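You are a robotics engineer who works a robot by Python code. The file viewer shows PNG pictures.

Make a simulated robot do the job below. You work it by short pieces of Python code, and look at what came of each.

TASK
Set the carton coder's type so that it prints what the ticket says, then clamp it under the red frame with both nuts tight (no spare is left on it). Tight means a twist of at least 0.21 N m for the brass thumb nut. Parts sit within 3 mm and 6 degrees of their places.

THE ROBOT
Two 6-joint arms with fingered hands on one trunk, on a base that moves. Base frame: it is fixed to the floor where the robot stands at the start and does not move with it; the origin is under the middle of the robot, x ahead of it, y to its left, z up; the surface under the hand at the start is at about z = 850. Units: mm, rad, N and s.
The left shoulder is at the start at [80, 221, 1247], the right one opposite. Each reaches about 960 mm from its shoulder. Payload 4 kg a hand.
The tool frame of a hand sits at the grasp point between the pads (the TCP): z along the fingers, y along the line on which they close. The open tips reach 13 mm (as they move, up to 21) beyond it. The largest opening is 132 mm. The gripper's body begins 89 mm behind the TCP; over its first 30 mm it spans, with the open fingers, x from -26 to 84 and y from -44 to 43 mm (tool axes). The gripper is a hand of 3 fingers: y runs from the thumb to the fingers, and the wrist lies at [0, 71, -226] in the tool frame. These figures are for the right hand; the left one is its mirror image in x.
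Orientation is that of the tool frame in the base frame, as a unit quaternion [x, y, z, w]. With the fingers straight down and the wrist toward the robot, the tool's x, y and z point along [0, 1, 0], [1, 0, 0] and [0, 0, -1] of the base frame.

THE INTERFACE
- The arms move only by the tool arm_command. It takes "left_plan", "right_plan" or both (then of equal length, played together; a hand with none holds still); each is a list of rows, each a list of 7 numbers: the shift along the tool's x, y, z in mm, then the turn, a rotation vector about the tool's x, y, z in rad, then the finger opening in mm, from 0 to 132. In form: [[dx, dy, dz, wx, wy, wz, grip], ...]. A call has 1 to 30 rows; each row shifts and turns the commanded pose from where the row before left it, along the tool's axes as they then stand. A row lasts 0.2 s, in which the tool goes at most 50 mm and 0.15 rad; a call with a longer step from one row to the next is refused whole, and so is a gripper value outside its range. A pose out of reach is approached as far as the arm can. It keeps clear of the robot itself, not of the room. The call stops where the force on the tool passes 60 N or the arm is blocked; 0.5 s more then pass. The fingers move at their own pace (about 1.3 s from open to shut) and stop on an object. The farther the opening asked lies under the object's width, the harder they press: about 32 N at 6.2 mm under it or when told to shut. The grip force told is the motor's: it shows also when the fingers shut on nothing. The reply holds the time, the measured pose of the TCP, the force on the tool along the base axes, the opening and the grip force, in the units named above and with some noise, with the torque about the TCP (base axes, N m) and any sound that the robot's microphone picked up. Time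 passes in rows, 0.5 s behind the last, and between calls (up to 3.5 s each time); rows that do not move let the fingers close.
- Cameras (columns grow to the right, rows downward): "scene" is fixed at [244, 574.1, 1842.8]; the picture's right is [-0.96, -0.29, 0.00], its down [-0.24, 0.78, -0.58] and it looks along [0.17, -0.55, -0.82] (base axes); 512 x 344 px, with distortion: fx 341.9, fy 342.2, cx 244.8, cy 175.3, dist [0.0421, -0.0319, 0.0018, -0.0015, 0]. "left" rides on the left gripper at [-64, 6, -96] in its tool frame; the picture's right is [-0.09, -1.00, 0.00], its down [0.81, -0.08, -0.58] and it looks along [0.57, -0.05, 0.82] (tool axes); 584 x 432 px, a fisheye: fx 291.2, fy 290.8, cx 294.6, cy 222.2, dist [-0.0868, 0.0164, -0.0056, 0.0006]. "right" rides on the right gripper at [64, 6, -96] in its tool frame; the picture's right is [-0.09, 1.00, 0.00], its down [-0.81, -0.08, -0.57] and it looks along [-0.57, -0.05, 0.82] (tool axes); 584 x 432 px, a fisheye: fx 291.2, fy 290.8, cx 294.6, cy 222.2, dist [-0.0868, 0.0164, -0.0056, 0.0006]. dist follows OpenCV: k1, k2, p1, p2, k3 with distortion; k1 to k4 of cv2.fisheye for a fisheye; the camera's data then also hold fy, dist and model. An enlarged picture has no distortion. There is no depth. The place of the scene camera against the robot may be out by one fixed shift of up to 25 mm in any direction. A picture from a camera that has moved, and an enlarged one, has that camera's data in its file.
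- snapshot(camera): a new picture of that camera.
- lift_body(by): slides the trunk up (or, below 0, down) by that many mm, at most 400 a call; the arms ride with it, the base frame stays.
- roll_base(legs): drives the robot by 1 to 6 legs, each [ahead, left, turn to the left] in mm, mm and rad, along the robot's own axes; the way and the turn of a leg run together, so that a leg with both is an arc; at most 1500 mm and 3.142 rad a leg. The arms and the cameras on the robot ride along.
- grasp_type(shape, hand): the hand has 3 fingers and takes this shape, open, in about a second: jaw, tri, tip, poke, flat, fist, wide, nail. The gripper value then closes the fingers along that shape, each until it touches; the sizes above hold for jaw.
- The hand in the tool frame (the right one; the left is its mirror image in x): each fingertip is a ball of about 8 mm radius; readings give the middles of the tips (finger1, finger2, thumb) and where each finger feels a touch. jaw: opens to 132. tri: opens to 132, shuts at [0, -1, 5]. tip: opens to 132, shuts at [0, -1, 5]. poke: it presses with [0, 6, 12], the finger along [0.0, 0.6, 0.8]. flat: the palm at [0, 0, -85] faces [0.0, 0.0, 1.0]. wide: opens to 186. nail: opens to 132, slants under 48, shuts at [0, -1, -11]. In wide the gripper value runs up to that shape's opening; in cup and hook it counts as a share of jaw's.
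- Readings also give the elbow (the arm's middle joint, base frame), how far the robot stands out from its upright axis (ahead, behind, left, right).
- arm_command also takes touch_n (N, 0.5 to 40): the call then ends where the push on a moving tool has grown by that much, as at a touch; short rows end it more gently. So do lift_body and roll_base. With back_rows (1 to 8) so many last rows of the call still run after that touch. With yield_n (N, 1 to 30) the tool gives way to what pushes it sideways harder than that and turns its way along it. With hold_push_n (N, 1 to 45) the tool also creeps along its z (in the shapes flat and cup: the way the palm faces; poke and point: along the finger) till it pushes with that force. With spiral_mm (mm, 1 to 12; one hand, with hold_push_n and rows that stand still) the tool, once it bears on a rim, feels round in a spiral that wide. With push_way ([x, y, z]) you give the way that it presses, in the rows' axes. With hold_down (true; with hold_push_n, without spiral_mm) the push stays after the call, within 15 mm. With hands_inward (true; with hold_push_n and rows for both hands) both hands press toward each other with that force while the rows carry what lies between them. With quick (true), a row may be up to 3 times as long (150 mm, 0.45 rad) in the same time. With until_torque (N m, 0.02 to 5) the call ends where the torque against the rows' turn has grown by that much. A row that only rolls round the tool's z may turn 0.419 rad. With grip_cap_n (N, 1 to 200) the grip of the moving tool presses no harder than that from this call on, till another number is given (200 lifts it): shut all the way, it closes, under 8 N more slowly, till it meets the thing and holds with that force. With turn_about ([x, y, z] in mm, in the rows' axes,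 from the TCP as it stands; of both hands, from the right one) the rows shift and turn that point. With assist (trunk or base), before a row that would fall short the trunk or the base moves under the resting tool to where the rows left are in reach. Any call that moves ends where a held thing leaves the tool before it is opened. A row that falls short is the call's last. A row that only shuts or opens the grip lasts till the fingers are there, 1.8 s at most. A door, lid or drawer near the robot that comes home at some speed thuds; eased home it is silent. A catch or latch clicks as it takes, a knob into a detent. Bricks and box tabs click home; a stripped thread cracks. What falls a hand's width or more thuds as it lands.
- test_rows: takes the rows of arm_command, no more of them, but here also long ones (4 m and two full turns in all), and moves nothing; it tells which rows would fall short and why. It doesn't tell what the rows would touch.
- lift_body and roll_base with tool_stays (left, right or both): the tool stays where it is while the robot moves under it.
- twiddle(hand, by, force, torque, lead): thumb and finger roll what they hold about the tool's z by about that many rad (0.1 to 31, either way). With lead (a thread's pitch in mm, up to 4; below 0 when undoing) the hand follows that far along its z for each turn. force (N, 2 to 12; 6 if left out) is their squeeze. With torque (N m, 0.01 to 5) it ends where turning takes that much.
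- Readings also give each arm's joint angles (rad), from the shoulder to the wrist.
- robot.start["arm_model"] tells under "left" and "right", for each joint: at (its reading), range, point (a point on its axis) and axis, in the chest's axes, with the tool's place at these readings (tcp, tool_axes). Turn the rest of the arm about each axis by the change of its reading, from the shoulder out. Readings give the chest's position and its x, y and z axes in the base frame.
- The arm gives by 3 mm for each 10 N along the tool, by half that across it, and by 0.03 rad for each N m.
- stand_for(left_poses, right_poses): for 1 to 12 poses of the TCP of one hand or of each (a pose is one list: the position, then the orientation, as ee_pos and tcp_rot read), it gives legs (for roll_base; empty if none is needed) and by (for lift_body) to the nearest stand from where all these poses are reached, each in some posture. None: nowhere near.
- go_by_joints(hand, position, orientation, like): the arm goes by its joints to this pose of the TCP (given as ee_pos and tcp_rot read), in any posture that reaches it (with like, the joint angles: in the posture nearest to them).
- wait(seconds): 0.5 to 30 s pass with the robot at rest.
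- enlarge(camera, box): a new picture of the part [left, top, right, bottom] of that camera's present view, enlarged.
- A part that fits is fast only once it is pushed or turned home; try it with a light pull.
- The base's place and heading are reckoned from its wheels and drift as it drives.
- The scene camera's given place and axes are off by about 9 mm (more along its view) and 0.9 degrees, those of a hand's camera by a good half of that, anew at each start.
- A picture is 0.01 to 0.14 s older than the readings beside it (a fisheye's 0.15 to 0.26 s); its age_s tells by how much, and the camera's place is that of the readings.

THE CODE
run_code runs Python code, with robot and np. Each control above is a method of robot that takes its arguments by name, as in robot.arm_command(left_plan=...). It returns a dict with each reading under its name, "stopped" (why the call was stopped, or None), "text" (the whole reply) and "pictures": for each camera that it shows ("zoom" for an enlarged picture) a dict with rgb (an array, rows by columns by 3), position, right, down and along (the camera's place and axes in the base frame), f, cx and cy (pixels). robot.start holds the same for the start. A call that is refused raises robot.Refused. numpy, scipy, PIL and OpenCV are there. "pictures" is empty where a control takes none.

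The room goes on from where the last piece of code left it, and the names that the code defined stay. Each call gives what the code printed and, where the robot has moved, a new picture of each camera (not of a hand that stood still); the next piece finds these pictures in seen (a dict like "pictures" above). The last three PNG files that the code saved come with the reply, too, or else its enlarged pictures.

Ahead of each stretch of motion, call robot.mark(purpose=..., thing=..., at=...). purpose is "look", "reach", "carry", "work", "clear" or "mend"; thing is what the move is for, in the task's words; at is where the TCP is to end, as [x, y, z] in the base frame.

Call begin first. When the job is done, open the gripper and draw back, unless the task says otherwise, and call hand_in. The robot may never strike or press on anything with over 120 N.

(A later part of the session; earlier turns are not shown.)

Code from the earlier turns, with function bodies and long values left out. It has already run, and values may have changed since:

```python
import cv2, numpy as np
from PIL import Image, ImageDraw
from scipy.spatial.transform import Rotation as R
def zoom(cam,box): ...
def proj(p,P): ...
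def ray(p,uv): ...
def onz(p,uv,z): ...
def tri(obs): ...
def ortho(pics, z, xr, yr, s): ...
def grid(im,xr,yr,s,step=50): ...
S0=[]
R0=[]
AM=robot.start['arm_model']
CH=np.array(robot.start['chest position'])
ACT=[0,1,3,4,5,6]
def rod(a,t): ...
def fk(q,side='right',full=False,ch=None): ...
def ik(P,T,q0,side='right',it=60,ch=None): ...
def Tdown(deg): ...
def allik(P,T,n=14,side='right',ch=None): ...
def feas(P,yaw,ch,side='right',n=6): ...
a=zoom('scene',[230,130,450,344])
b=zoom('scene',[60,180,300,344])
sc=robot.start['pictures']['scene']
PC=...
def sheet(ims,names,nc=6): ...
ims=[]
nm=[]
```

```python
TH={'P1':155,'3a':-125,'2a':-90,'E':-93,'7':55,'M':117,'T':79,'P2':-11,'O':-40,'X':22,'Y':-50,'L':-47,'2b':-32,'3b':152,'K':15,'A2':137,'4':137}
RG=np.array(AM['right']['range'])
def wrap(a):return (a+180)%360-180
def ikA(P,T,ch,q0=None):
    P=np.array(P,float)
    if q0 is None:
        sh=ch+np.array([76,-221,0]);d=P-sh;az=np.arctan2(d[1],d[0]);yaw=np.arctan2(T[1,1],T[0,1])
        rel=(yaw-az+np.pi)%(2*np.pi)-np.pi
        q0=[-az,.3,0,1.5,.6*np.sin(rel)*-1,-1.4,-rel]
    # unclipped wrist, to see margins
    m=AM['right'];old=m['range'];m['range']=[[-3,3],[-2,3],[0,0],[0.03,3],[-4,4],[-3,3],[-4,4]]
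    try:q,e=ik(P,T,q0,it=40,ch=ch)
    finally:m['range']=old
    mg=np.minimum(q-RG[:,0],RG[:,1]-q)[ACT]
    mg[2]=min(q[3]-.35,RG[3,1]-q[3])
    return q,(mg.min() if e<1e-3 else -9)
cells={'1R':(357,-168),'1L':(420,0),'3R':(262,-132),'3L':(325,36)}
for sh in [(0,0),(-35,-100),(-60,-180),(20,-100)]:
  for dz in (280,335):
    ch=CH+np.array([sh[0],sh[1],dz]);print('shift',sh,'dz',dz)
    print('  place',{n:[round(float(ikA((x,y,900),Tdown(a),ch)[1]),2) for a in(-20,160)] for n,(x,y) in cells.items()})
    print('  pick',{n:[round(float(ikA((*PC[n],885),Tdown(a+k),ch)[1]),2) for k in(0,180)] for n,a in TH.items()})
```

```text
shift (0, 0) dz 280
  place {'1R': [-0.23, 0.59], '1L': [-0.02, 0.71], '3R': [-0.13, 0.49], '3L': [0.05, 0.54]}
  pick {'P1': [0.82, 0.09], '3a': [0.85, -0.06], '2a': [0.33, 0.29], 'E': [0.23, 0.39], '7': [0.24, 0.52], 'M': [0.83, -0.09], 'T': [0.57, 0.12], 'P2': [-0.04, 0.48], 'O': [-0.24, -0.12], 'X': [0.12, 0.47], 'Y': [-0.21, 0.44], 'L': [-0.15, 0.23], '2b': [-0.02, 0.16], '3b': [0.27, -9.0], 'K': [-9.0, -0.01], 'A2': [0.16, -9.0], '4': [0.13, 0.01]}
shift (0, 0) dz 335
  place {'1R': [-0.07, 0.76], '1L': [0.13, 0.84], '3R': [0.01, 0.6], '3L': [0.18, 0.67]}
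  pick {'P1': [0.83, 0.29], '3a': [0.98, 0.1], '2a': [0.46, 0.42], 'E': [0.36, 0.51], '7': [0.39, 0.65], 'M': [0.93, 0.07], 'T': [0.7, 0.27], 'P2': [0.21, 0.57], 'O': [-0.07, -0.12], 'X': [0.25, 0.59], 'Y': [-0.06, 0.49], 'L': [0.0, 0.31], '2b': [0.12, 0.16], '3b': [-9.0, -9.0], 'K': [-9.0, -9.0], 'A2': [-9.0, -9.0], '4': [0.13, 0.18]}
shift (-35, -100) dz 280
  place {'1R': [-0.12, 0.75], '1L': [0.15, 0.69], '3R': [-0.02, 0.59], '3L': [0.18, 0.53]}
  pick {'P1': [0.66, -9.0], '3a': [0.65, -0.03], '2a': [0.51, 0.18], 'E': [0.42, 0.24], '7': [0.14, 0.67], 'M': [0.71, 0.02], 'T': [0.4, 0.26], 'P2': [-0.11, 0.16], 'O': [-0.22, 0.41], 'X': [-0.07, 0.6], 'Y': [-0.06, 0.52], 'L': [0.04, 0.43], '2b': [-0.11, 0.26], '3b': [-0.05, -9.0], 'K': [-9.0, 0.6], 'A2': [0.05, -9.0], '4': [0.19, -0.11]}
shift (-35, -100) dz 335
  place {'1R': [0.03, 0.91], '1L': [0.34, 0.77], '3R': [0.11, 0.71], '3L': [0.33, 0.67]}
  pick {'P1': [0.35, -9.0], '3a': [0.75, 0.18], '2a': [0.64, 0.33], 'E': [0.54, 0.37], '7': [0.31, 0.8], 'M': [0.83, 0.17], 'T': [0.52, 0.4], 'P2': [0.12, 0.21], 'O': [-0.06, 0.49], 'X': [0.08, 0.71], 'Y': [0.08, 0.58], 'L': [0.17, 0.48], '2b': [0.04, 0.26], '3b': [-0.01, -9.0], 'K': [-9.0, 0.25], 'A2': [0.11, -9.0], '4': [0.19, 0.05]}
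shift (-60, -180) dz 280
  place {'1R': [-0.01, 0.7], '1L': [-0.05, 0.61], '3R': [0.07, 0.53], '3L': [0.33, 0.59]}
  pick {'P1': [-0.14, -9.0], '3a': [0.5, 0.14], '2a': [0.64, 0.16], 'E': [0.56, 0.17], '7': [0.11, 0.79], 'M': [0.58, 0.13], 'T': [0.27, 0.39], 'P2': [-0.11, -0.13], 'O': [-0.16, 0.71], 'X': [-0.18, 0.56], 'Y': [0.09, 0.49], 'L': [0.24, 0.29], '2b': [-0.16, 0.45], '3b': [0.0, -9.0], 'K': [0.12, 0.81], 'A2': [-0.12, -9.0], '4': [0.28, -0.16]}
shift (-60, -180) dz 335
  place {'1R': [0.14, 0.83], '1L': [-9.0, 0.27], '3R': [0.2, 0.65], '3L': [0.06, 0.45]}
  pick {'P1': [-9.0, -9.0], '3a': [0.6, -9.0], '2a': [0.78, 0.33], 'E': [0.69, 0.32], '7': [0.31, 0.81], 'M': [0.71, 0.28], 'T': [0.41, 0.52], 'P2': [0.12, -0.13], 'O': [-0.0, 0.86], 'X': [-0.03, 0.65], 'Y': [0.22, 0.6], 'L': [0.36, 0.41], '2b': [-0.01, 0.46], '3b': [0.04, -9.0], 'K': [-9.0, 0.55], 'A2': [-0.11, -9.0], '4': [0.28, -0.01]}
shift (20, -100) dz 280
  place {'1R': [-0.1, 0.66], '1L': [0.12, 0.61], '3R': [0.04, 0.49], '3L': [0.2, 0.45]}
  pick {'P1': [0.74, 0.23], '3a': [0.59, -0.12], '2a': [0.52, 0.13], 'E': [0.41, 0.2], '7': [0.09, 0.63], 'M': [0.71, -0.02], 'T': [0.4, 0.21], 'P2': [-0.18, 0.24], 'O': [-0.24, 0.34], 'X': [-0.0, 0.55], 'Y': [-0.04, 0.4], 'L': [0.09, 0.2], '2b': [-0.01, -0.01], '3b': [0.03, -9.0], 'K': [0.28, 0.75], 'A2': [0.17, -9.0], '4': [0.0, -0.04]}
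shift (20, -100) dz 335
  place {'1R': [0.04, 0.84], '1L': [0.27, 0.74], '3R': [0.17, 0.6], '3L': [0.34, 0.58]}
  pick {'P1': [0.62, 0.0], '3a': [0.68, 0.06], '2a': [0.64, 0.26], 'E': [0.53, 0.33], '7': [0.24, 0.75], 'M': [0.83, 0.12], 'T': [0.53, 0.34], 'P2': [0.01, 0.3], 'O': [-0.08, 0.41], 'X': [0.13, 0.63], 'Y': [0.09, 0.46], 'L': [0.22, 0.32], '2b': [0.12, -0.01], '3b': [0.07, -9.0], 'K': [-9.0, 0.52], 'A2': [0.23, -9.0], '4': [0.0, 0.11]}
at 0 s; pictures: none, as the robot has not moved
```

```python
def cellxy(l,k):
    a=np.array(cells['1R'])+(np.array(cells['3R'])-cells['1R'])*(l-1)/2;b=np.array(cells['1L'])+(np.array(cells['3L'])-cells['1L'])*(l-1)/2
    return a+(b-a)*(k-1)/6
ASG={'L':(1,1),'O':(1,2),'T':(1,3),'2a':(1,5),'3a':(1,6),'7':(1,7),'E':(2,1),'X':(2,2),'P2':(2,3),'M':(2,5),'A2':(2,6),'Y':(2,7),'2b':(3,1),'4':(3,2),'P1':(3,4),'K':(3,7)}
for sh in [(-35,-100),(-15,-100),(0,-100),(-10,-70),(-20,-130),(0,-130)]:
  for dz in (310,335):
    ch=CH+np.array([sh[0],sh[1],dz]);res={}
    for n,c in ASG.items():
        o=[min(ikA((*PC[n],885),Tdown(TH[n]+k),ch)[1],ikA((*cellxy(*c),900),Tdown(-20+k),ch)[1],ikA((*cellxy(*c),945),Tdown(-20+k),ch)[1]) for k in(0,180)]
        res[n]=(int(np.argmax(o)),round(float(max(o)),2))
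    hid=[round(float(min(max(ikA((x,y,885),Tdown(a+k),ch)[1] for k in (0,180)) for a in range(0,180,30))),2) for x,y in[(570,-430),(605,-497)]]
    print(sh,dz,{k:v for k,v in res.items() if v[1]<.3},hid)
```

```text
(-35, -100) 310 {'2a': (1, 0.26), '3a': (1, 0.07), 'P2': (1, 0.18), 'M': (1, 0.1), 'A2': (0, 0.07), '2b': (1, 0.26), '4': (1, -0.02), 'P1': (0, 0.03)} [0.21, -9.0]
(-35, -100) 335 {'3a': (1, 0.18), 'P2': (1, 0.21), 'M': (1, 0.17), 'A2': (0, 0.11), '2b': (1, 0.26), '4': (1, 0.05), 'P1': (0, 0.09), 'K': (1, 0.25)} [0.25, -9.0]
(-15, -100) 310 {'2a': (1, 0.24), '3a': (0, 0.04), 'E': (1, 0.29), 'P2': (1, 0.21), 'M': (1, 0.08), 'A2': (0, 0.07), '2b': (1, 0.16), '4': (1, -0.0), 'P1': (0, 0.05)} [0.22, 0.15]
(-15, -100) 335 {'3a': (1, 0.13), 'P2': (1, 0.24), 'M': (1, 0.15), 'A2': (0, 0.13), '2b': (1, 0.16), '4': (1, 0.07), 'P1': (0, 0.11)} [0.25, -9.0]
(0, -100) 310 {'2a': (1, 0.22), '3a': (0, 0.04), 'E': (1, 0.28), 'P2': (1, 0.24), 'M': (1, 0.07), 'A2': (0, 0.07), '2b': (1, 0.09), '4': (1, 0.01), 'P1': (1, 0.08)} [0.23, 0.21]
(0, -100) 335 {'2a': (1, 0.29), '3a': (0, 0.1), 'P2': (1, 0.26), 'M': (1, 0.14), 'A2': (0, 0.13), '2b': (1, 0.09), '4': (1, 0.08), 'P1': (0, 0.12)} [0.26, 0.01]
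(-10, -70) 310 {'O': (1, 0.26), 'T': (1, 0.27), '2a': (1, 0.27), '3a': (1, 0.02), 'M': (1, 0.05), 'A2': (0, 0.02), '2b': (1, 0.16), '4': (1, 0.02), 'P1': (1, 0.15)} [0.28, -0.08]
(-10, -70) 335 {'O': (1, 0.28), '3a': (1, 0.1), 'M': (1, 0.12), 'A2': (0, 0.09), '2b': (1, 0.16), '4': (1, 0.09), 'P1': (0, 0.07), 'K': (1, 0.16)} [0.32, -9.0]
(-20, -130) 310 {'2a': (1, 0.21), '3a': (0, 0.09), 'E': (1, 0.26), 'P2': (1, 0.1), 'M': (1, 0.12), 'A2': (0, 0.04), '2b': (1, 0.17), '4': (0, 0.03), 'P1': (0, 0.08)} [0.12, 0.25]
(-20, -130) 335 {'2a': (1, 0.28), '3a': (1, 0.17), 'P2': (1, 0.12), 'M': (1, 0.19), 'A2': (0, 0.06), '2b': (1, 0.17), '4': (0, 0.08), 'P1': (0, 0.14)} [0.15, -9.0]
(0, -130) 310 {'L': (1, 0.29), '2a': (1, 0.19), '3a': (0, 0.09), 'E': (1, 0.24), 'P2': (1, 0.13), 'M': (1, 0.1), 'A2': (0, 0.08), '2b': (1, 0.05), '4': (0, 0.04), 'P1': (0, 0.1)} [0.13, 0.29]
(0, -130) 335 {'2a': (1, 0.26), '3a': (0, 0.15), 'P2': (1, 0.15), 'M': (1, 0.17), 'A2': (0, 0.11), '2b': (0, 0.08), '4': (1, 0.07), 'P1': (0, 0.16)} [0.15, 0.21]
at 0 s; pictures: none, as the robot has not moved
```

```python
LOG=[]
def st(r,keys=('right_ee_pos','right_tcp_rot','right_contact_force','right_moment','right_gripper_width','right_grasp_force','right_joint angles','chest position')):
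    global cur
    cur=r;LOG.append(r)
    print('t',r['time_s'],'stopped:',r['stopped'],{k.replace('right_',''):np.array(r[k]).tolist() for k in keys})
robot.mark(purpose='reach',thing='type L',at=[155,-286,890])
r=robot.lift_body(by=335);st(r)
r=robot.roll_base(legs=[[-10,-110,0]]);st(r);print(r['text'])
```

```text
t 4.7 stopped: None {'ee_pos': [225.7, -346.7, 1620.9], 'tcp_rot': [0.707, 0.707, -0.002, -0.001], 'contact_force': [0.3, 0.9, -0.3], 'moment': [0.01, -0.01, 0.01], 'gripper_width': 132.0, 'grasp_force': 0.0, 'joint angles': [0.534, 1.323, 0.0, 2.306, 0.37, 2.002, -0.264], 'chest position': [4.1, -0.7, 1581.3]}
t 6.9 stopped: None {'ee_pos': [217.6, -454.8, 1622.9], 'tcp_rot': [0.707, 0.707, -0.004, -0.001], 'contact_force': [0.3, 0.5, -0.4], 'moment': [-0.03, 0.0, 0.01], 'gripper_width': 132.0, 'grasp_force': 0.2, 'joint angles': [0.534, 1.326, 0.0, 2.302, 0.37, 2.002, -0.264], 'chest position': [-2.0, -107.8, 1581.4]}
time_s: 6.9
left_ee_pos: [680.7, 333.2, 1034.3]
left_tcp_rot: [0.686, 0.685, 0.222, 0.103]
left_contact_force: [1.1, 0.3, 0.6]
left_moment: [-0.01, -0.01, -0.01]
left_gripper_width: 131.8
left_grasp_force: 0.1
left_shape: jaw
left_fingertips: [[-12.8, 74.2, 5.1], [11.7, 74.1, 4.7], [-0.1, -75.2, 3.7]]
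left_joint angles: [0.311, 0.637, 0.0, 0.946, -0.218, -1.752, -0.274]
left_elbow: [312.8, 187.7, 1302.0]
right_ee_pos: [217.6, -454.8, 1622.9]
right_tcp_rot: [0.707, 0.707, -0.004, -0.001]
right_contact_force: [0.3, 0.5, -0.4]
right_moment: [-0.03, 0.0, 0.01]
right_gripper_width: 132.0
right_grasp_force: 0.2
right_shape: jaw
right_fingertips: [[12.0, 74.2, 4.5], [-11.5, 74.2, 5.1], [0.2, -75.0, 4.0]]
right_joint angles: [0.534, 1.326, 0.0, 2.302, 0.37, 2.002, -0.264]
right_elbow: [392.4, -522.5, 1531.1]
trunk travel left (down, up): [-834.0, 6.0]
robot x, y, heading: [-9.6, -114.1, -0.002]
stands out: [770.0, 290.0, 467.0, 483.0]
chest position: [-2.0, -107.8, 1581.4]
chest axes: [[1.0, -0.0007, -0.0035], [0.0007, 1.0, -0.002], [0.0035, 0.002, 1.0]]
at 7 s; pictures: scene, right, left
```

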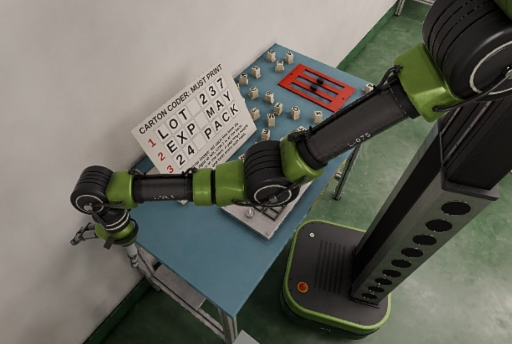

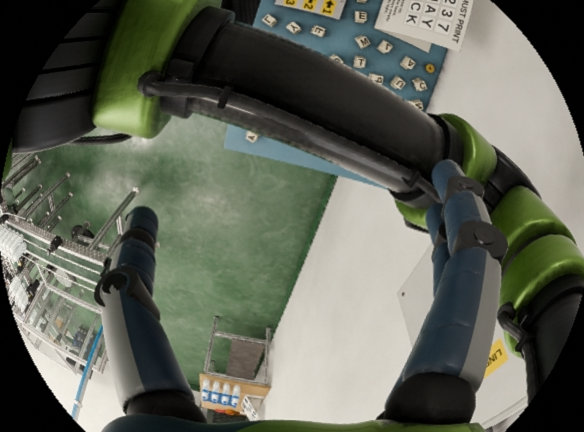

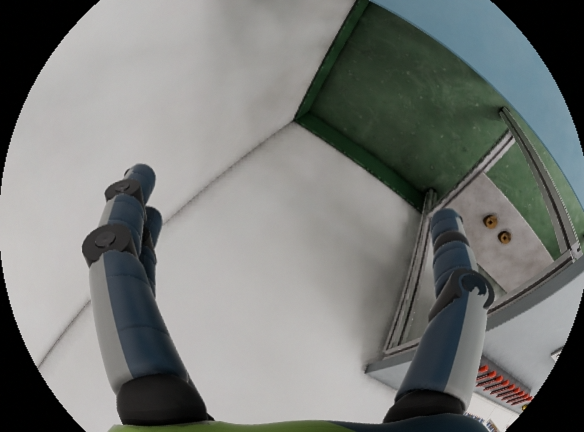

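```python
CH=np.array(cur['chest position']);CA=np.array(cur['chest axes']).T
R1=[]
for x0 in range(240,460,65):
    for y0 in range(0,100,60):
        R1.append(zoom('right',[x0,y0,x0+85,y0+85]))
xr=(150,720);yr=(-700,-150)
grid(ortho(R1,897,xr,yr,2),xr,yr,2).save('mapR1.png')
S1=[]
for x0 in range(225,380,70):
    for y0 in range(35,120,46):
        S1.append(zoom('scene',[x0,y0,x0+85,y0+57]))
xr=(50,700);yr=(-900,-400)
grid(ortho(S1,897,xr,yr,1.6),xr,yr,1.6).save('mapS1.png')
```

```text
at 7 s; pictures: mapR1.png, mapS1.png
```

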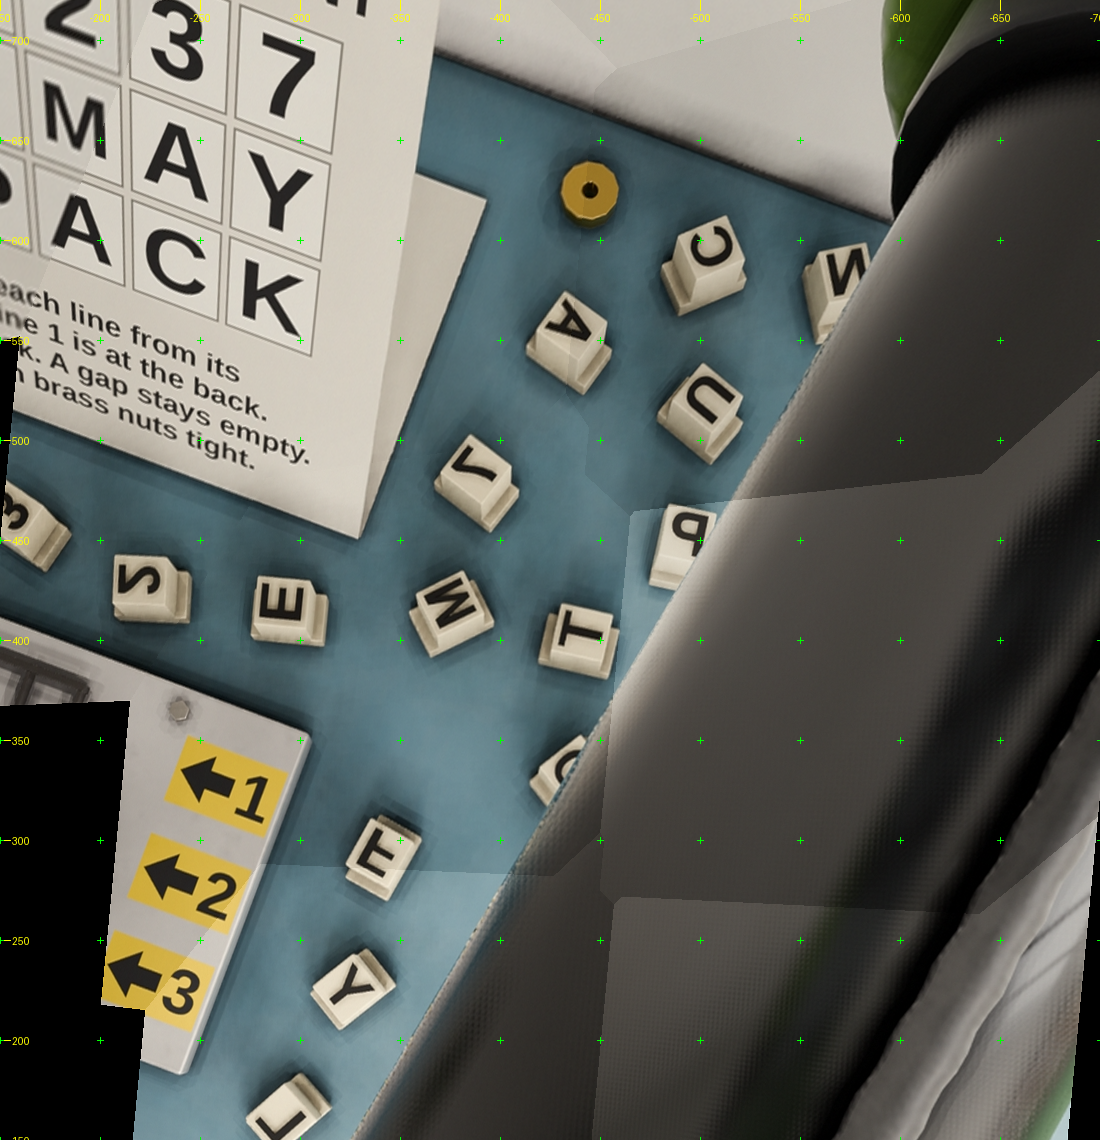

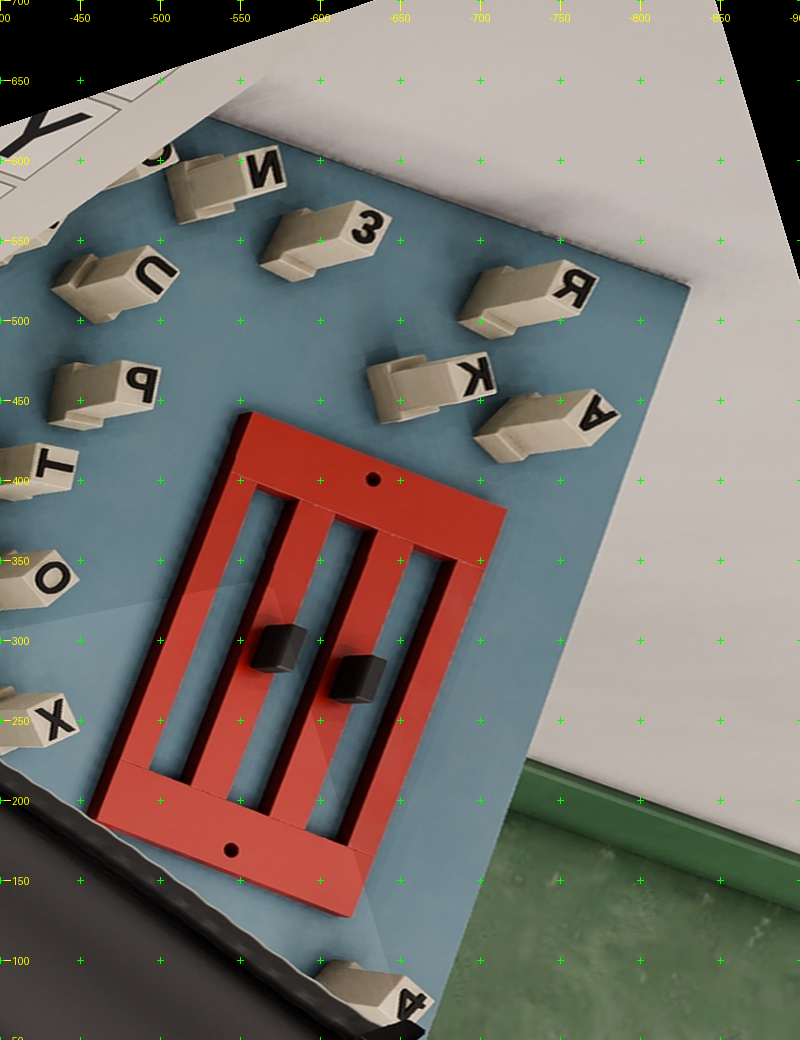

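```python
PC['A1']=(558,-433);PC['C']=(597,-505);TH['A1']=57;TH['C']=-60
for z in (1100,1050,1000,950,890):
    print(z,ikA((155,-290,z),Tdown(133),CH))
for n in('A1','C'):print(n,[ikA((*PC[n],885),Tdown(TH[n]+k),CH) for k in (0,180)])
qg=ikA((160,-292,1030),Tdown(133),CH)[0];q0=np.array(cur['right_joint angles'])
for s in np.linspace(0,1,9):
    p,t,pts,_=fk(q0+(qg-q0)*s,full=True);print(p,pts[3],pts[5])
```

```text
1100 (array([-1.22, -0.81,  0.  ,  2.58, -0.69, -2.02, -1.32]), np.float64(-0.013830248007629109))
1050 (array([-1.22, -0.82,  0.  ,  2.43, -0.65, -1.91, -1.23]), np.float64(0.10194807924068106))
1000 (array([-1.22, -0.79,  0.  ,  2.28, -0.63, -1.8 , -1.14]), np.float64(0.20779275595762736))
950 (array([-1.22, -0.76,  0.  ,  2.12, -0.61, -1.7 , -1.07]), np.float64(0.30865603357618165))
890 (array([-1.22, -0.69,  0.  ,  1.91, -0.61, -1.58, -0.99]), np.float64(0.42757343449488894))
A1 [(array([ 0.08,  0.54,  0.  ,  0.63, -0.6 , -1.55, -0.95]), np.float64(0.2824664637446168)), (array([ 0.35,  0.32,  0.  ,  0.98,  0.73, -1.22,  1.56]), np.float64(0.6277530198221041))]
C [(array([ 0.4 ,  0.9 ,  0.  ,  0.03,  0.37, -1.52,  0.5 ]), -9), (array([ 0.23,  0.42,  0.  ,  0.82, -0.67, -0.85, -1.97]), np.float64(0.4700882846339457))]
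[ 215.43 -454.23 1622.7 ] [ 394.98 -518.58 1528.22] [ 286.46 -453.53 1848.21]
[ 166.25 -380.09 1650.79] [ 401.8  -438.02 1431.57] [ 363.56 -424.47 1773.26]
[ 186.18 -322.41 1734.16] [ 365.83 -360.84 1345.61] [ 413.71 -365.32 1686.32]
[ 291.48 -249.09 1783.02] [ 293.62 -306.15 1276.45] [ 426.37 -291.64 1593.57]
[ 419.55 -137.64 1721.46] [ 199.83 -287.88 1229.01] [ 399.34 -221.95 1501.5 ]
[ 476.41  -24.25 1537.9 ] [ 103.9  -311.64 1206.65] [ 339.12 -173.57 1416.44]
[ 417.26   10.52 1296.39] [  25.68 -373.44 1210.95] [ 259.35 -158.83 1344.15]
[ 283.29  -88.11 1100.01] [ -19.05 -460.6  1241.57] [ 177.68 -182.36 1289.38]
[ 160.   -292.01 1030.  ] [ -22.12 -554.59 1296.32] [ 111.8  -240.25 1255.6 ]
at 7 s; pictures: none, as the robot has not moved
```

```python
def quat(T):return R.from_matrix(T).as_quat().tolist()
qg=ikA((160,-292,1000),Tdown(133),CH)[0]
try:
    r=robot.go_by_joints(hand='right',position=[160,-292,1000],orientation=quat(Tdown(133)),like=qg.tolist());st(r);print(r['text'])
except robot.Refused as e:print('refused',e)
```

```text
t 15.5 stopped: None {'ee_pos': [160.4, -291.3, 998.8], 'tcp_rot': [-0.369, 0.93, 0.001, 0.002], 'contact_force': [-0.1, 0.1, 0.1], 'moment': [-0.02, -0.01, -0.02], 'gripper_width': 132.0, 'grasp_force': 0.1, 'joint angles': [-1.168, -0.789, 0.0, 2.281, -0.646, -1.766, -1.194], 'chest position': [-6.2, -110.7, 1581.1]}
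time_s: 15.5
left_ee_pos: [680.6, 331.2, 1036.9]
left_tcp_rot: [0.686, 0.684, 0.224, 0.105]
left_contact_force: [-0.6, 0.7, 0.3]
left_moment: [0.05, 0.02, 0.0]
left_gripper_width: 131.8
left_grasp_force: 0.0
left_shape: jaw
left_fingertips: [[-12.8, 74.2, 5.1], [11.7, 74.1, 4.7], [-0.1, -75.2, 3.7]]
left_joint angles: [0.309, 0.642, 0.0, 0.934, -0.22, -1.749, -0.272]
left_elbow: [315.0, 189.2, 1304.6]
right_ee_pos: [160.4, -291.3, 998.8]
right_tcp_rot: [-0.369, 0.93, 0.001, 0.002]
right_contact_force: [-0.1, 0.1, 0.1]
right_moment: [-0.02, -0.01, -0.02]
right_gripper_width: 132.0
right_grasp_force: 0.1
right_shape: jaw
right_fingertips: [[12.0, 74.2, 4.5], [-11.5, 74.2, 5.1], [0.2, -75.0, 4.0]]
right_joint angles: [-1.168, -0.789, 0.0, 2.281, -0.646, -1.766, -1.194]
right_elbow: [-25.8, -555.2, 1291.9]
trunk travel left (down, up): [-834.0, 6.0]
robot x, y, heading: [-9.7, -114.4, -0.004]
stands out: [770.0, 290.0, 465.0, 521.0]
chest position: [-6.2, -110.7, 1581.1]
chest axes: [[1.0, -0.001, -0.0018], [0.001, 1.0, -0.0001], [0.0018, 0.0001, 1.0]]
at 15 s; pictures: scene, right
```

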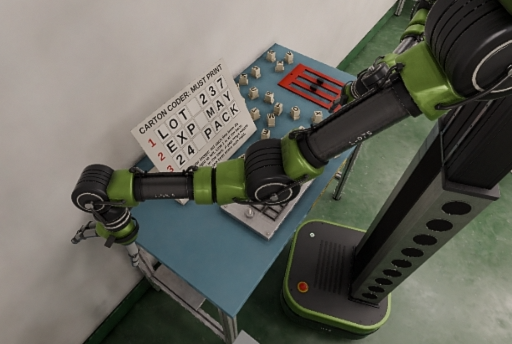

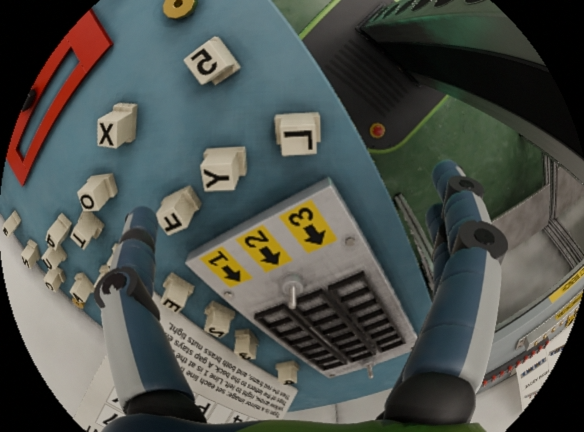

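```python
def tp(r):return np.array(r['right_ee_pos'],float),R.from_quat(r['right_tcp_rot']).as_matrix()
def camT(p):return np.stack([p['right'],p['down'],p['along']],1)
s=robot.snapshot(camera='right');print(s.keys())
for i in range(4):
    s=robot.snapshot(camera='right');p=s['pictures']['right']
    print(s['text'][:200].replace('\n',' | '),p['position'],camT(p).ravel().tolist())
P,T=tp(cur);p=seen['right']
np.set_printoptions(precision=4)
print(T.T@(p['position']-P),T.T@camT(p))
np.set_printoptions(precision=2)
R2=[]
for x0 in range(0,400,75):
    for y0 in range(0,380,75):
        R2.append(zoom('right',[x0,y0,x0+97,min(432,y0+97)]))
print(R2[8]['f'],R2[8]['position'],R2[9]['position'])
xr=(90,520);yr=(-520,120)
grid(ortho(R2,868,xr,yr,2.1),xr,yr,2.1).save('mapR2.png')
z=zoom('right',[250,90,347,187]);Image.fromarray(z['rgb']).save('zL.png')
```

```text
dict_keys(['stopped', 'text', 'taken', 'pictures'])
taken [ 109.2 -332.  1096.3] [-0.6131, 0.6463, 0.4543, 0.79, 0.501, 0.3534, 0.0008, 0.5756, -0.8178]
taken [ 109.2 -332.  1096.3] [-0.6131, 0.6463, 0.4543, 0.79, 0.501, 0.3534, 0.0008, 0.5756, -0.8178]
taken [ 109.2 -332.  1096.3] [-0.6131, 0.6463, 0.4543, 0.79, 0.501, 0.3534, 0.0008, 0.5756, -0.8178]
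taken [ 109.2 -332.  1096.3] [-0.6131, 0.6463, 0.4543, 0.79, 0.501, 0.3534, 0.0008, 0.5756, -0.8178]
[ 64.7415   5.5126 -97.7872] [[-0.0953 -0.8165 -0.5694]
 [ 0.9954 -0.0782 -0.0545]
 [ 0.     -0.572   0.8203]]
968.5 [ 109.2 -332.  1096.3] [ 109.2 -332.  1096.3]
at 15 s; pictures: mapR2.png, zL.png
```

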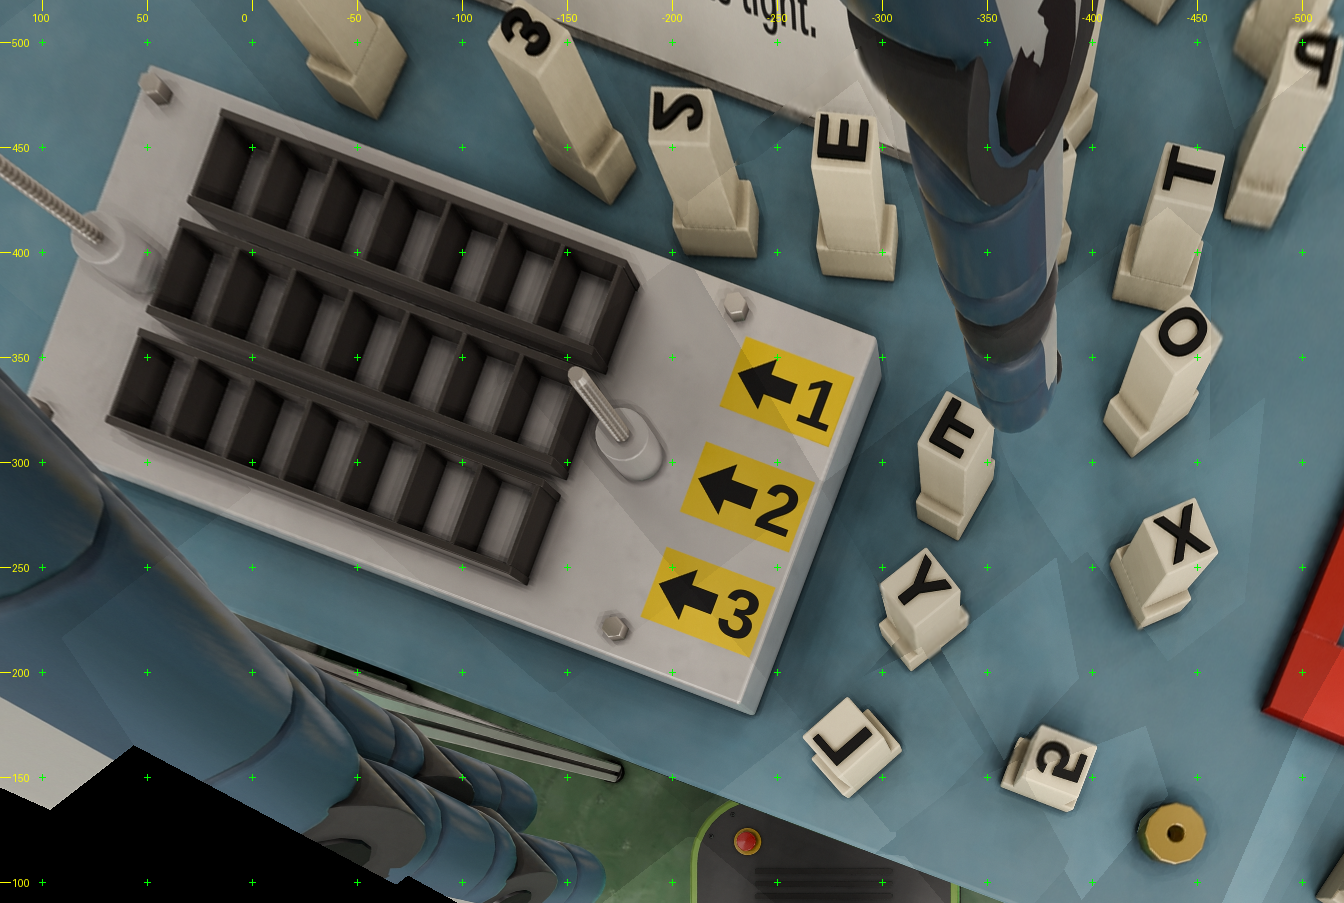

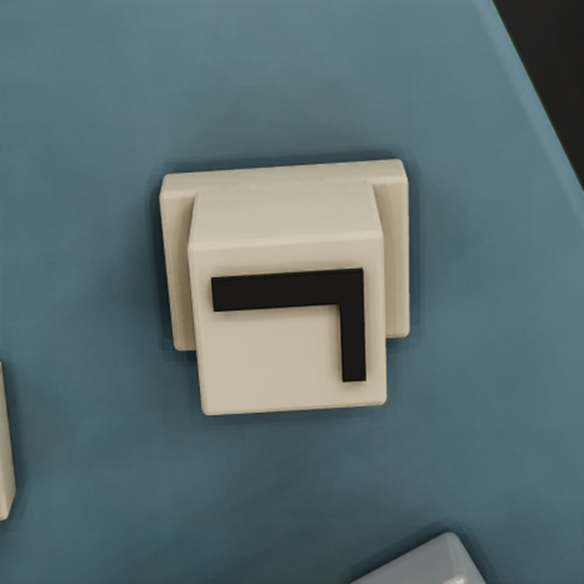

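```python
def corr_id(p):return p
def mark(im,pts,col=(255,0,0),r=4):
    I=Image.fromarray(im.copy());D=ImageDraw.Draw(I)
    for u,v in pts:D.line([(u-r,v),(u+r,v)],fill=col);D.line([(u,v-r),(u,v+r)],fill=col)
    return np.array(I)
def ballpts(p,C,rad=8,n=40):
    d=C-p['position'];L=np.linalg.norm(d);d/=L;a=np.cross(d,[0,0,1.]);a/=np.linalg.norm(a);b=np.cross(d,a)
    rr=rad*np.sqrt(1-rad**2/L**2);c=C-d*rad**2/L
    return proj(p,np.array([c+rr*(np.cos(t)*a+np.sin(t)*b) for t in np.linspace(0,2*np.pi,n)]))
P,T=tp(cur);tips=[P+T@np.array(t) for t in cur['right_fingertips']]
za=zoom('right',[95,185,185,275]);zb=zoom('right',[400,145,500,245])
ims=[]
for z in(za,zb):
    im=z['rgb']
    for t in tips:im=mark(im,ballpts(z,t),r=1)
    ims.append(im)
Image.fromarray(np.hstack(ims)).save('tips.png')
z1=zoom('right',[240,260,340,360]);z2=zoom('right',[310,260,410,360])
Image.fromarray(np.hstack([z1['rgb'],z2['rgb']])).save('cells.png')
```

```text
at 15 s; pictures: tips.png, cells.png
```

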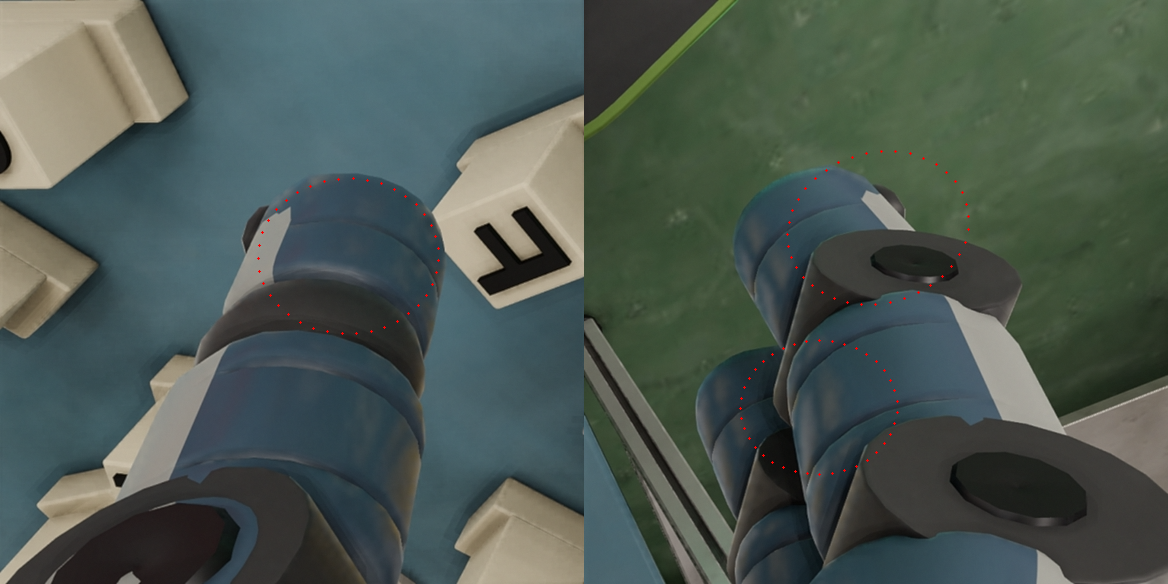

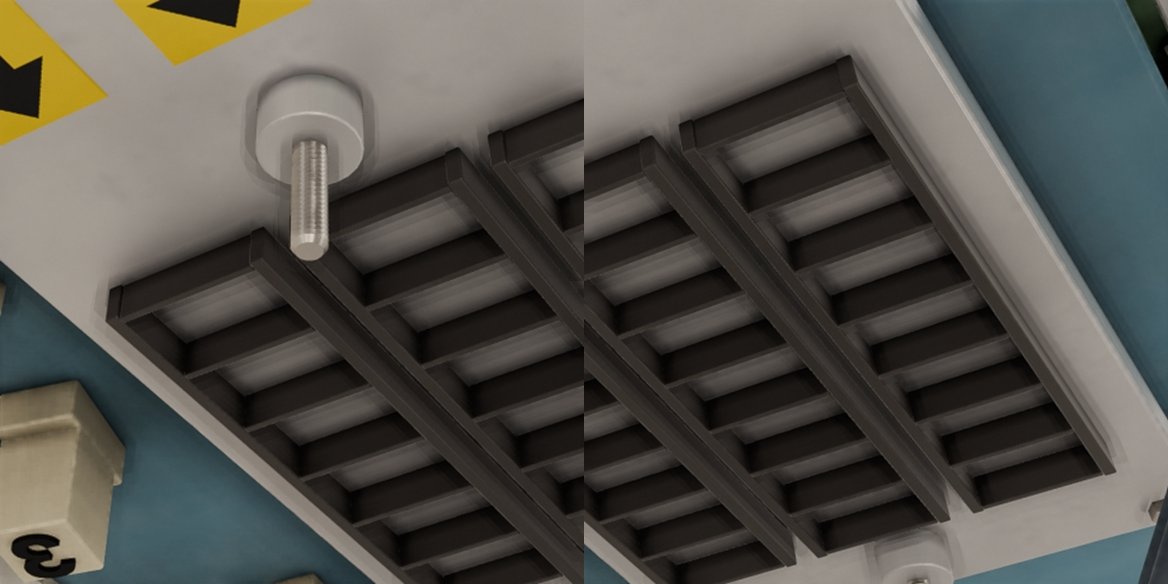

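```python
import scipy.ndimage as ndi
PC['F']=(294,-338)
def blobs(pics,z,c,half=26,s=6,kind='cream'):
    xr=(c[0]-half,c[0]+half);yr=(c[1]-half,c[1]+half)
    im=ortho(pics,z,xr,yr,s);f=cv2.GaussianBlur(im.astype(np.float32),(0,0),1.0);g=f[...,0]
    hi=np.percentile(g,90)
    if hi<70:return None
    lab,n=ndi.label(g<hi*.42);best=None
    for i in range(1,n+1):
        m=lab==i;a=m.sum()/s/s
        if a<50 or a>520:continue
        if m[0].any() or m[-1].any() or m[:,0].any() or m[:,-1].any():continue
        ring=ndi.binary_dilation(m,iterations=4)&~ndi.binary_dilation(m,iterations=2)
        rc=f[ring]
        good=(rc[:,0]>rc[:,2]*(1.02 if kind=='cream' else 1.5))&(rc[:,0]>hi*.5)
        if good.mean()<.85:continue
        bg=np.median(rc[:,0]);fg=np.median(g[ndi.binary_erosion(m,iterations=3)]) if ndi.binary_erosion(m,iterations=3).any() else 20
        mm=ndi.binary_dilation(m,iterations=4)&(g<(bg+fg)/2)
        l2,_=ndi.label(mm);mm=l2==np.bincount(l2[m&mm]).argmax()
        v,u=ndi.center_of_mass(mm);X=np.array([xr[1]-(v+.5)/s,yr[1]-(u+.5)/s,z]);d=np.hypot(*(X[:2]-c[:2]))
        if best is None or d<best[0]:best=(d,X,mm.sum()/s/s,good.mean())
    return best
VIEWS={'S0':S0,'S1':S1,'R0':R0,'R1':R1,'R2':R2}
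OBS={}
for vn,pics in VIEWS.items():
    o=[]
    for n,c in PC.items():
        b=blobs(pics,897,np.array(c,float),half=32,s=5)
        if b is not None and b[0]<22:OBS[(vn,n)]=b[1];o.append(f"{n}:{b[1][0]:.1f},{b[1][1]:.1f},a{b[2]:.0f},g{b[3]:.2f}")
    print(vn,o)
ARR={'ar1':(336,-246),'ar2':(286,-228),'ar3':(236,-209)}
for vn,pics in VIEWS.items():
    for n,c in ARR.items():
        b=blobs(pics,866,np.array(c,float),half=32,s=5,kind='y')
        if b is not None and b[0]<16:OBS[(vn,n)]=b[1];print(vn,n,b)
```

```text
S0 ['P1:508.5,-21.1,a217,g1.00', '3a:466.2,-141.3,a181,g1.00', '2a:431.9,-208.0,a188,g1.00', 'E:420.2,-281.2,a250,g1.00', '7:492.5,-376.8,a140,g1.00', 'M:422.3,-367.1,a272,g1.00', 'T:409.7,-431.6,a160,g1.00', 'P2:461.6,-489.4,a227,g1.00', 'U:529.7,-495.9,a227,g1.00', 'O:339.0,-432.8,a216,g1.00', 'F:294.4,-331.3,a192,g1.00', 'X:250.2,-434.6,a201,g1.00', 'Y:226.5,-320.7,a152,g1.00', 'L:154.0,-287.1,a150,g1.00', '5:149.1,-382.7,a207,g1.00', '2b:98.0,-547.5,a193,g1.00', 'N:594.2,-565.8,a282,g1.00', '3b:557.6,-630.6,a191,g1.00', 'K:465.1,-698.9,a225,g1.00', 'C:601.5,-500.1,a94,g1.00']
S1 ['E:420.1,-281.4,a251,g1.00', '7:492.4,-377.0,a140,g1.00', 'M:422.2,-367.4,a270,g1.00', 'T:409.6,-431.7,a159,g1.00', 'P2:461.4,-489.6,a228,g1.00', 'U:529.5,-496.0,a228,g1.00', 'O:338.9,-433.0,a218,g1.00', 'F:297.7,-332.1,a123,g0.99', 'X:250.1,-434.6,a200,g1.00', 'N:594.3,-565.5,a282,g1.00', '3b:557.7,-630.4,a191,g1.00', 'K:465.1,-698.9,a226,g1.00', 'C:601.7,-500.0,a95,g0.98', 'A2:440.4,-772.0,a204,g1.00']
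R0 ['3a:461.4,-155.1,a168,g1.00', '2a:426.9,-219.0,a166,g1.00', 'E:413.9,-289.9,a209,g1.00', '7:482.8,-384.1,a128,g1.00', 'M:416.6,-371.1,a189,g1.00', '2b:96.7,-542.1,a170,g1.00', 'K:451.2,-697.3,a214,g1.00', 'R:504.5,-758.4,a243,g1.00', 'A2:425.5,-767.9,a189,g1.00', '4:69.4,-647.1,a186,g1.00']
R1 ['2a:430.4,-218.9,a158,g1.00', 'E:417.3,-290.5,a210,g1.00', '7:486.9,-385.8,a116,g1.00', 'M:418.4,-374.9,a250,g1.00', 'T:404.7,-438.3,a124,g1.00', 'P2:455.2,-495.7,a181,g0.95', 'U:521.8,-503.6,a186,g1.00', 'F:293.5,-336.9,a147,g1.00', 'Y:226.6,-325.2,a120,g1.00', 'L:156.2,-290.5,a118,g1.00', 'N:584.7,-572.8,a198,g0.98', 'C:595.4,-506.4,a161,g1.00', 'A1:557.7,-435.6,a165,g1.00']
R2 ['2a:421.4,-218.8,a204,g1.00', 'E:408.7,-287.6,a246,g1.00', 'T:396.6,-430.2,a164,g0.99', 'P2:445.2,-485.4,a189,g0.94', 'O:329.9,-429.2,a218,g1.00', 'F:289.2,-332.6,a188,g1.00', 'X:245.8,-428.9,a188,g1.00', 'Y:225.1,-321.2,a142,g1.00', 'L:157.7,-288.1,a128,g1.00', '5:151.2,-378.4,a163,g1.00', 'C:580.4,-495.5,a151,g1.00', 'A1:543.9,-427.5,a156,g1.00']
S0 ar1 (np.float64(5.462396303337837), array([ 333.93, -251.06,  866.  ]), np.float64(332.48), np.float64(1.0))
S0 ar2 (np.float64(6.014369595866818), array([ 282.3 , -232.74,  866.  ]), np.float64(332.28000000000003), np.float64(1.0))
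S0 ar3 (np.float64(7.665591263364321), array([ 230.58, -214.42,  866.  ]), np.float64(333.48), np.float64(1.0))
R0 ar1 (np.float64(4.895428655593577), array([ 332.53, -249.45,  866.  ]), np.float64(324.28000000000003), np.float64(1.0))
R0 ar2 (np.float64(4.610513748645086), array([ 282.13, -230.51,  866.  ]), np.float64(324.76), np.float64(1.0))
R0 ar3 (np.float64(4.890708142591471), array([ 231.8 , -211.51,  866.  ]), np.float64(326.68), np.float64(1.0))
R1 ar1 (np.float64(3.122483477301354), array([ 334.17, -248.53,  866.  ]), np.float64(317.48), np.float64(1.0))
R1 ar2 (np.float64(2.752518886420993), array([ 283.69, -229.5 ,  866.  ]), np.float64(317.96), np.float64(1.0))
R1 ar3 (np.float64(3.1575892805230517), array([ 233.21, -210.47,  866.  ]), np.float64(318.76), np.float64(1.0))
R2 ar1 (np.float64(3.4134813413863574), array([ 339.05, -244.46,  866.  ]), np.float64(332.52), np.float64(1.0))
R2 ar2 (np.float64(3.567036139987319), array([ 288.5 , -225.45,  866.  ]), np.float64(333.24), np.float64(1.0))
R2 ar3 (np.float64(3.171302623445034), array([ 237.99, -206.53,  866.  ]), np.float64(331.44), np.float64(1.0))
at 15 s; pictures: none, as the robot has not moved
```

```python
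np.set_printoptions(precision=3)
for i in range(3):
    r=robot.wait(seconds=0.5);p=robot.snapshot(camera='right')['pictures']['right'];P,T=tp(r)
    print(r['time_s'],P,r['right_tcp_rot'],p['position'],p['along'].tolist(),p['right'].tolist(),T.T@(p['position']-P),r['chest position'])
```

```text
16.0 [ 160.1 -291.1  999.1] [-0.368, 0.93, 0.001, 0.001] [ 109.  -331.7 1096.6] [0.454, 0.3532, -0.8181] [-0.613, 0.7901, 0.0008] [ 64.792   5.468 -97.662] [-6.2, -110.8, 1581.1]
16.5 [ 159.3 -291.9 1001.1] [-0.369, 0.93, 0.001, 0.001] [ 110.4 -330.9 1097.9] [0.4552, 0.3553, -0.8164] [-0.6138, 0.7895, 0.0014] [ 62.085   5.244 -96.956] [-6.2, -110.8, 1581.1]
17.0 [ 159.4 -291.9 1001. ] [-0.368, 0.93, 0.001, 0.001] [ 110.4 -330.9 1097.9] [0.4553, 0.3553, -0.8164] [-0.6137, 0.7895, 0.0014] [ 62.167   5.197 -97.056] [-6.2, -110.7, 1581.1]
at 17 s; pictures: scene
```

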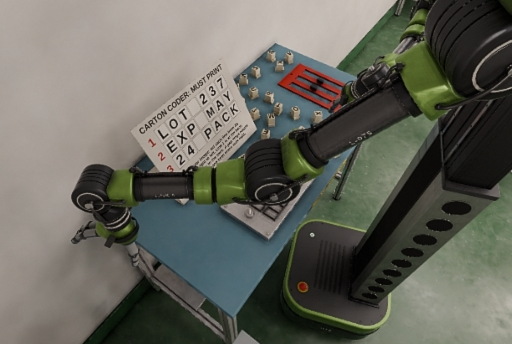

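```python
zz=zoom('right',[250,90,347,187]);old=np.array(Image.open('zL.png'))
print(cv2.phaseCorrelate(old[...,0].astype(np.float32),zz['rgb'][...,0].astype(np.float32)),zz['f'])
for k in (8,9,14,15):
    x0=(k//6)*75;y0=(k%6)*75
    n=zoom('right',[x0,y0,x0+97,min(432,y0+97)])
    print(cv2.phaseCorrelate(R2[k]['rgb'][...,0].astype(np.float32),n['rgb'][...,0].astype(np.float32)),n['f'],n['position'],R2[k]['position'])
print(r['right_joint angles'],cur['right_joint angles'])
CH=np.array(r['chest position']);CA=np.array(r['chest axes']).T
print(fk(np.array(r['right_joint angles']))[0],fk(np.array(cur['right_joint angles']))[0])
```

```text
((-8.99862604360311, -0.522283730286631), 0.8036338365342882) 1516.4
((-4.404174831569094, -0.487224806163681), 0.7828880876329211) 968.5 [ 110.4 -330.9 1097.9] [ 109.2 -332.  1096.3]
((-0.9262119610690434, -0.27623763123290246), 0.4541544531080458) 900.2 [ 110.4 -330.9 1097.9] [ 109.2 -332.  1096.3]
((-6.986227589743805, -0.7652006486136429), 0.843628783501519) 1430.5 [ 110.4 -330.9 1097.9] [ 109.2 -332.  1096.3]
((-5.102314903142656, -1.153646467164549), 0.7649453525119357) 1371.1 [ 110.4 -330.9 1097.9] [ 109.2 -332.  1096.3]
[-1.171, -0.787, 0.0, 2.281, -0.644, -1.77, -1.194] [-1.168, -0.789, 0.0, 2.281, -0.646, -1.766, -1.194]
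[ 158.157 -290.892 1000.081] [ 158.609 -291.596  999.969]
at 17 s; pictures: 124_zoom.png, 125_zoom.png, 126_zoom.png
```

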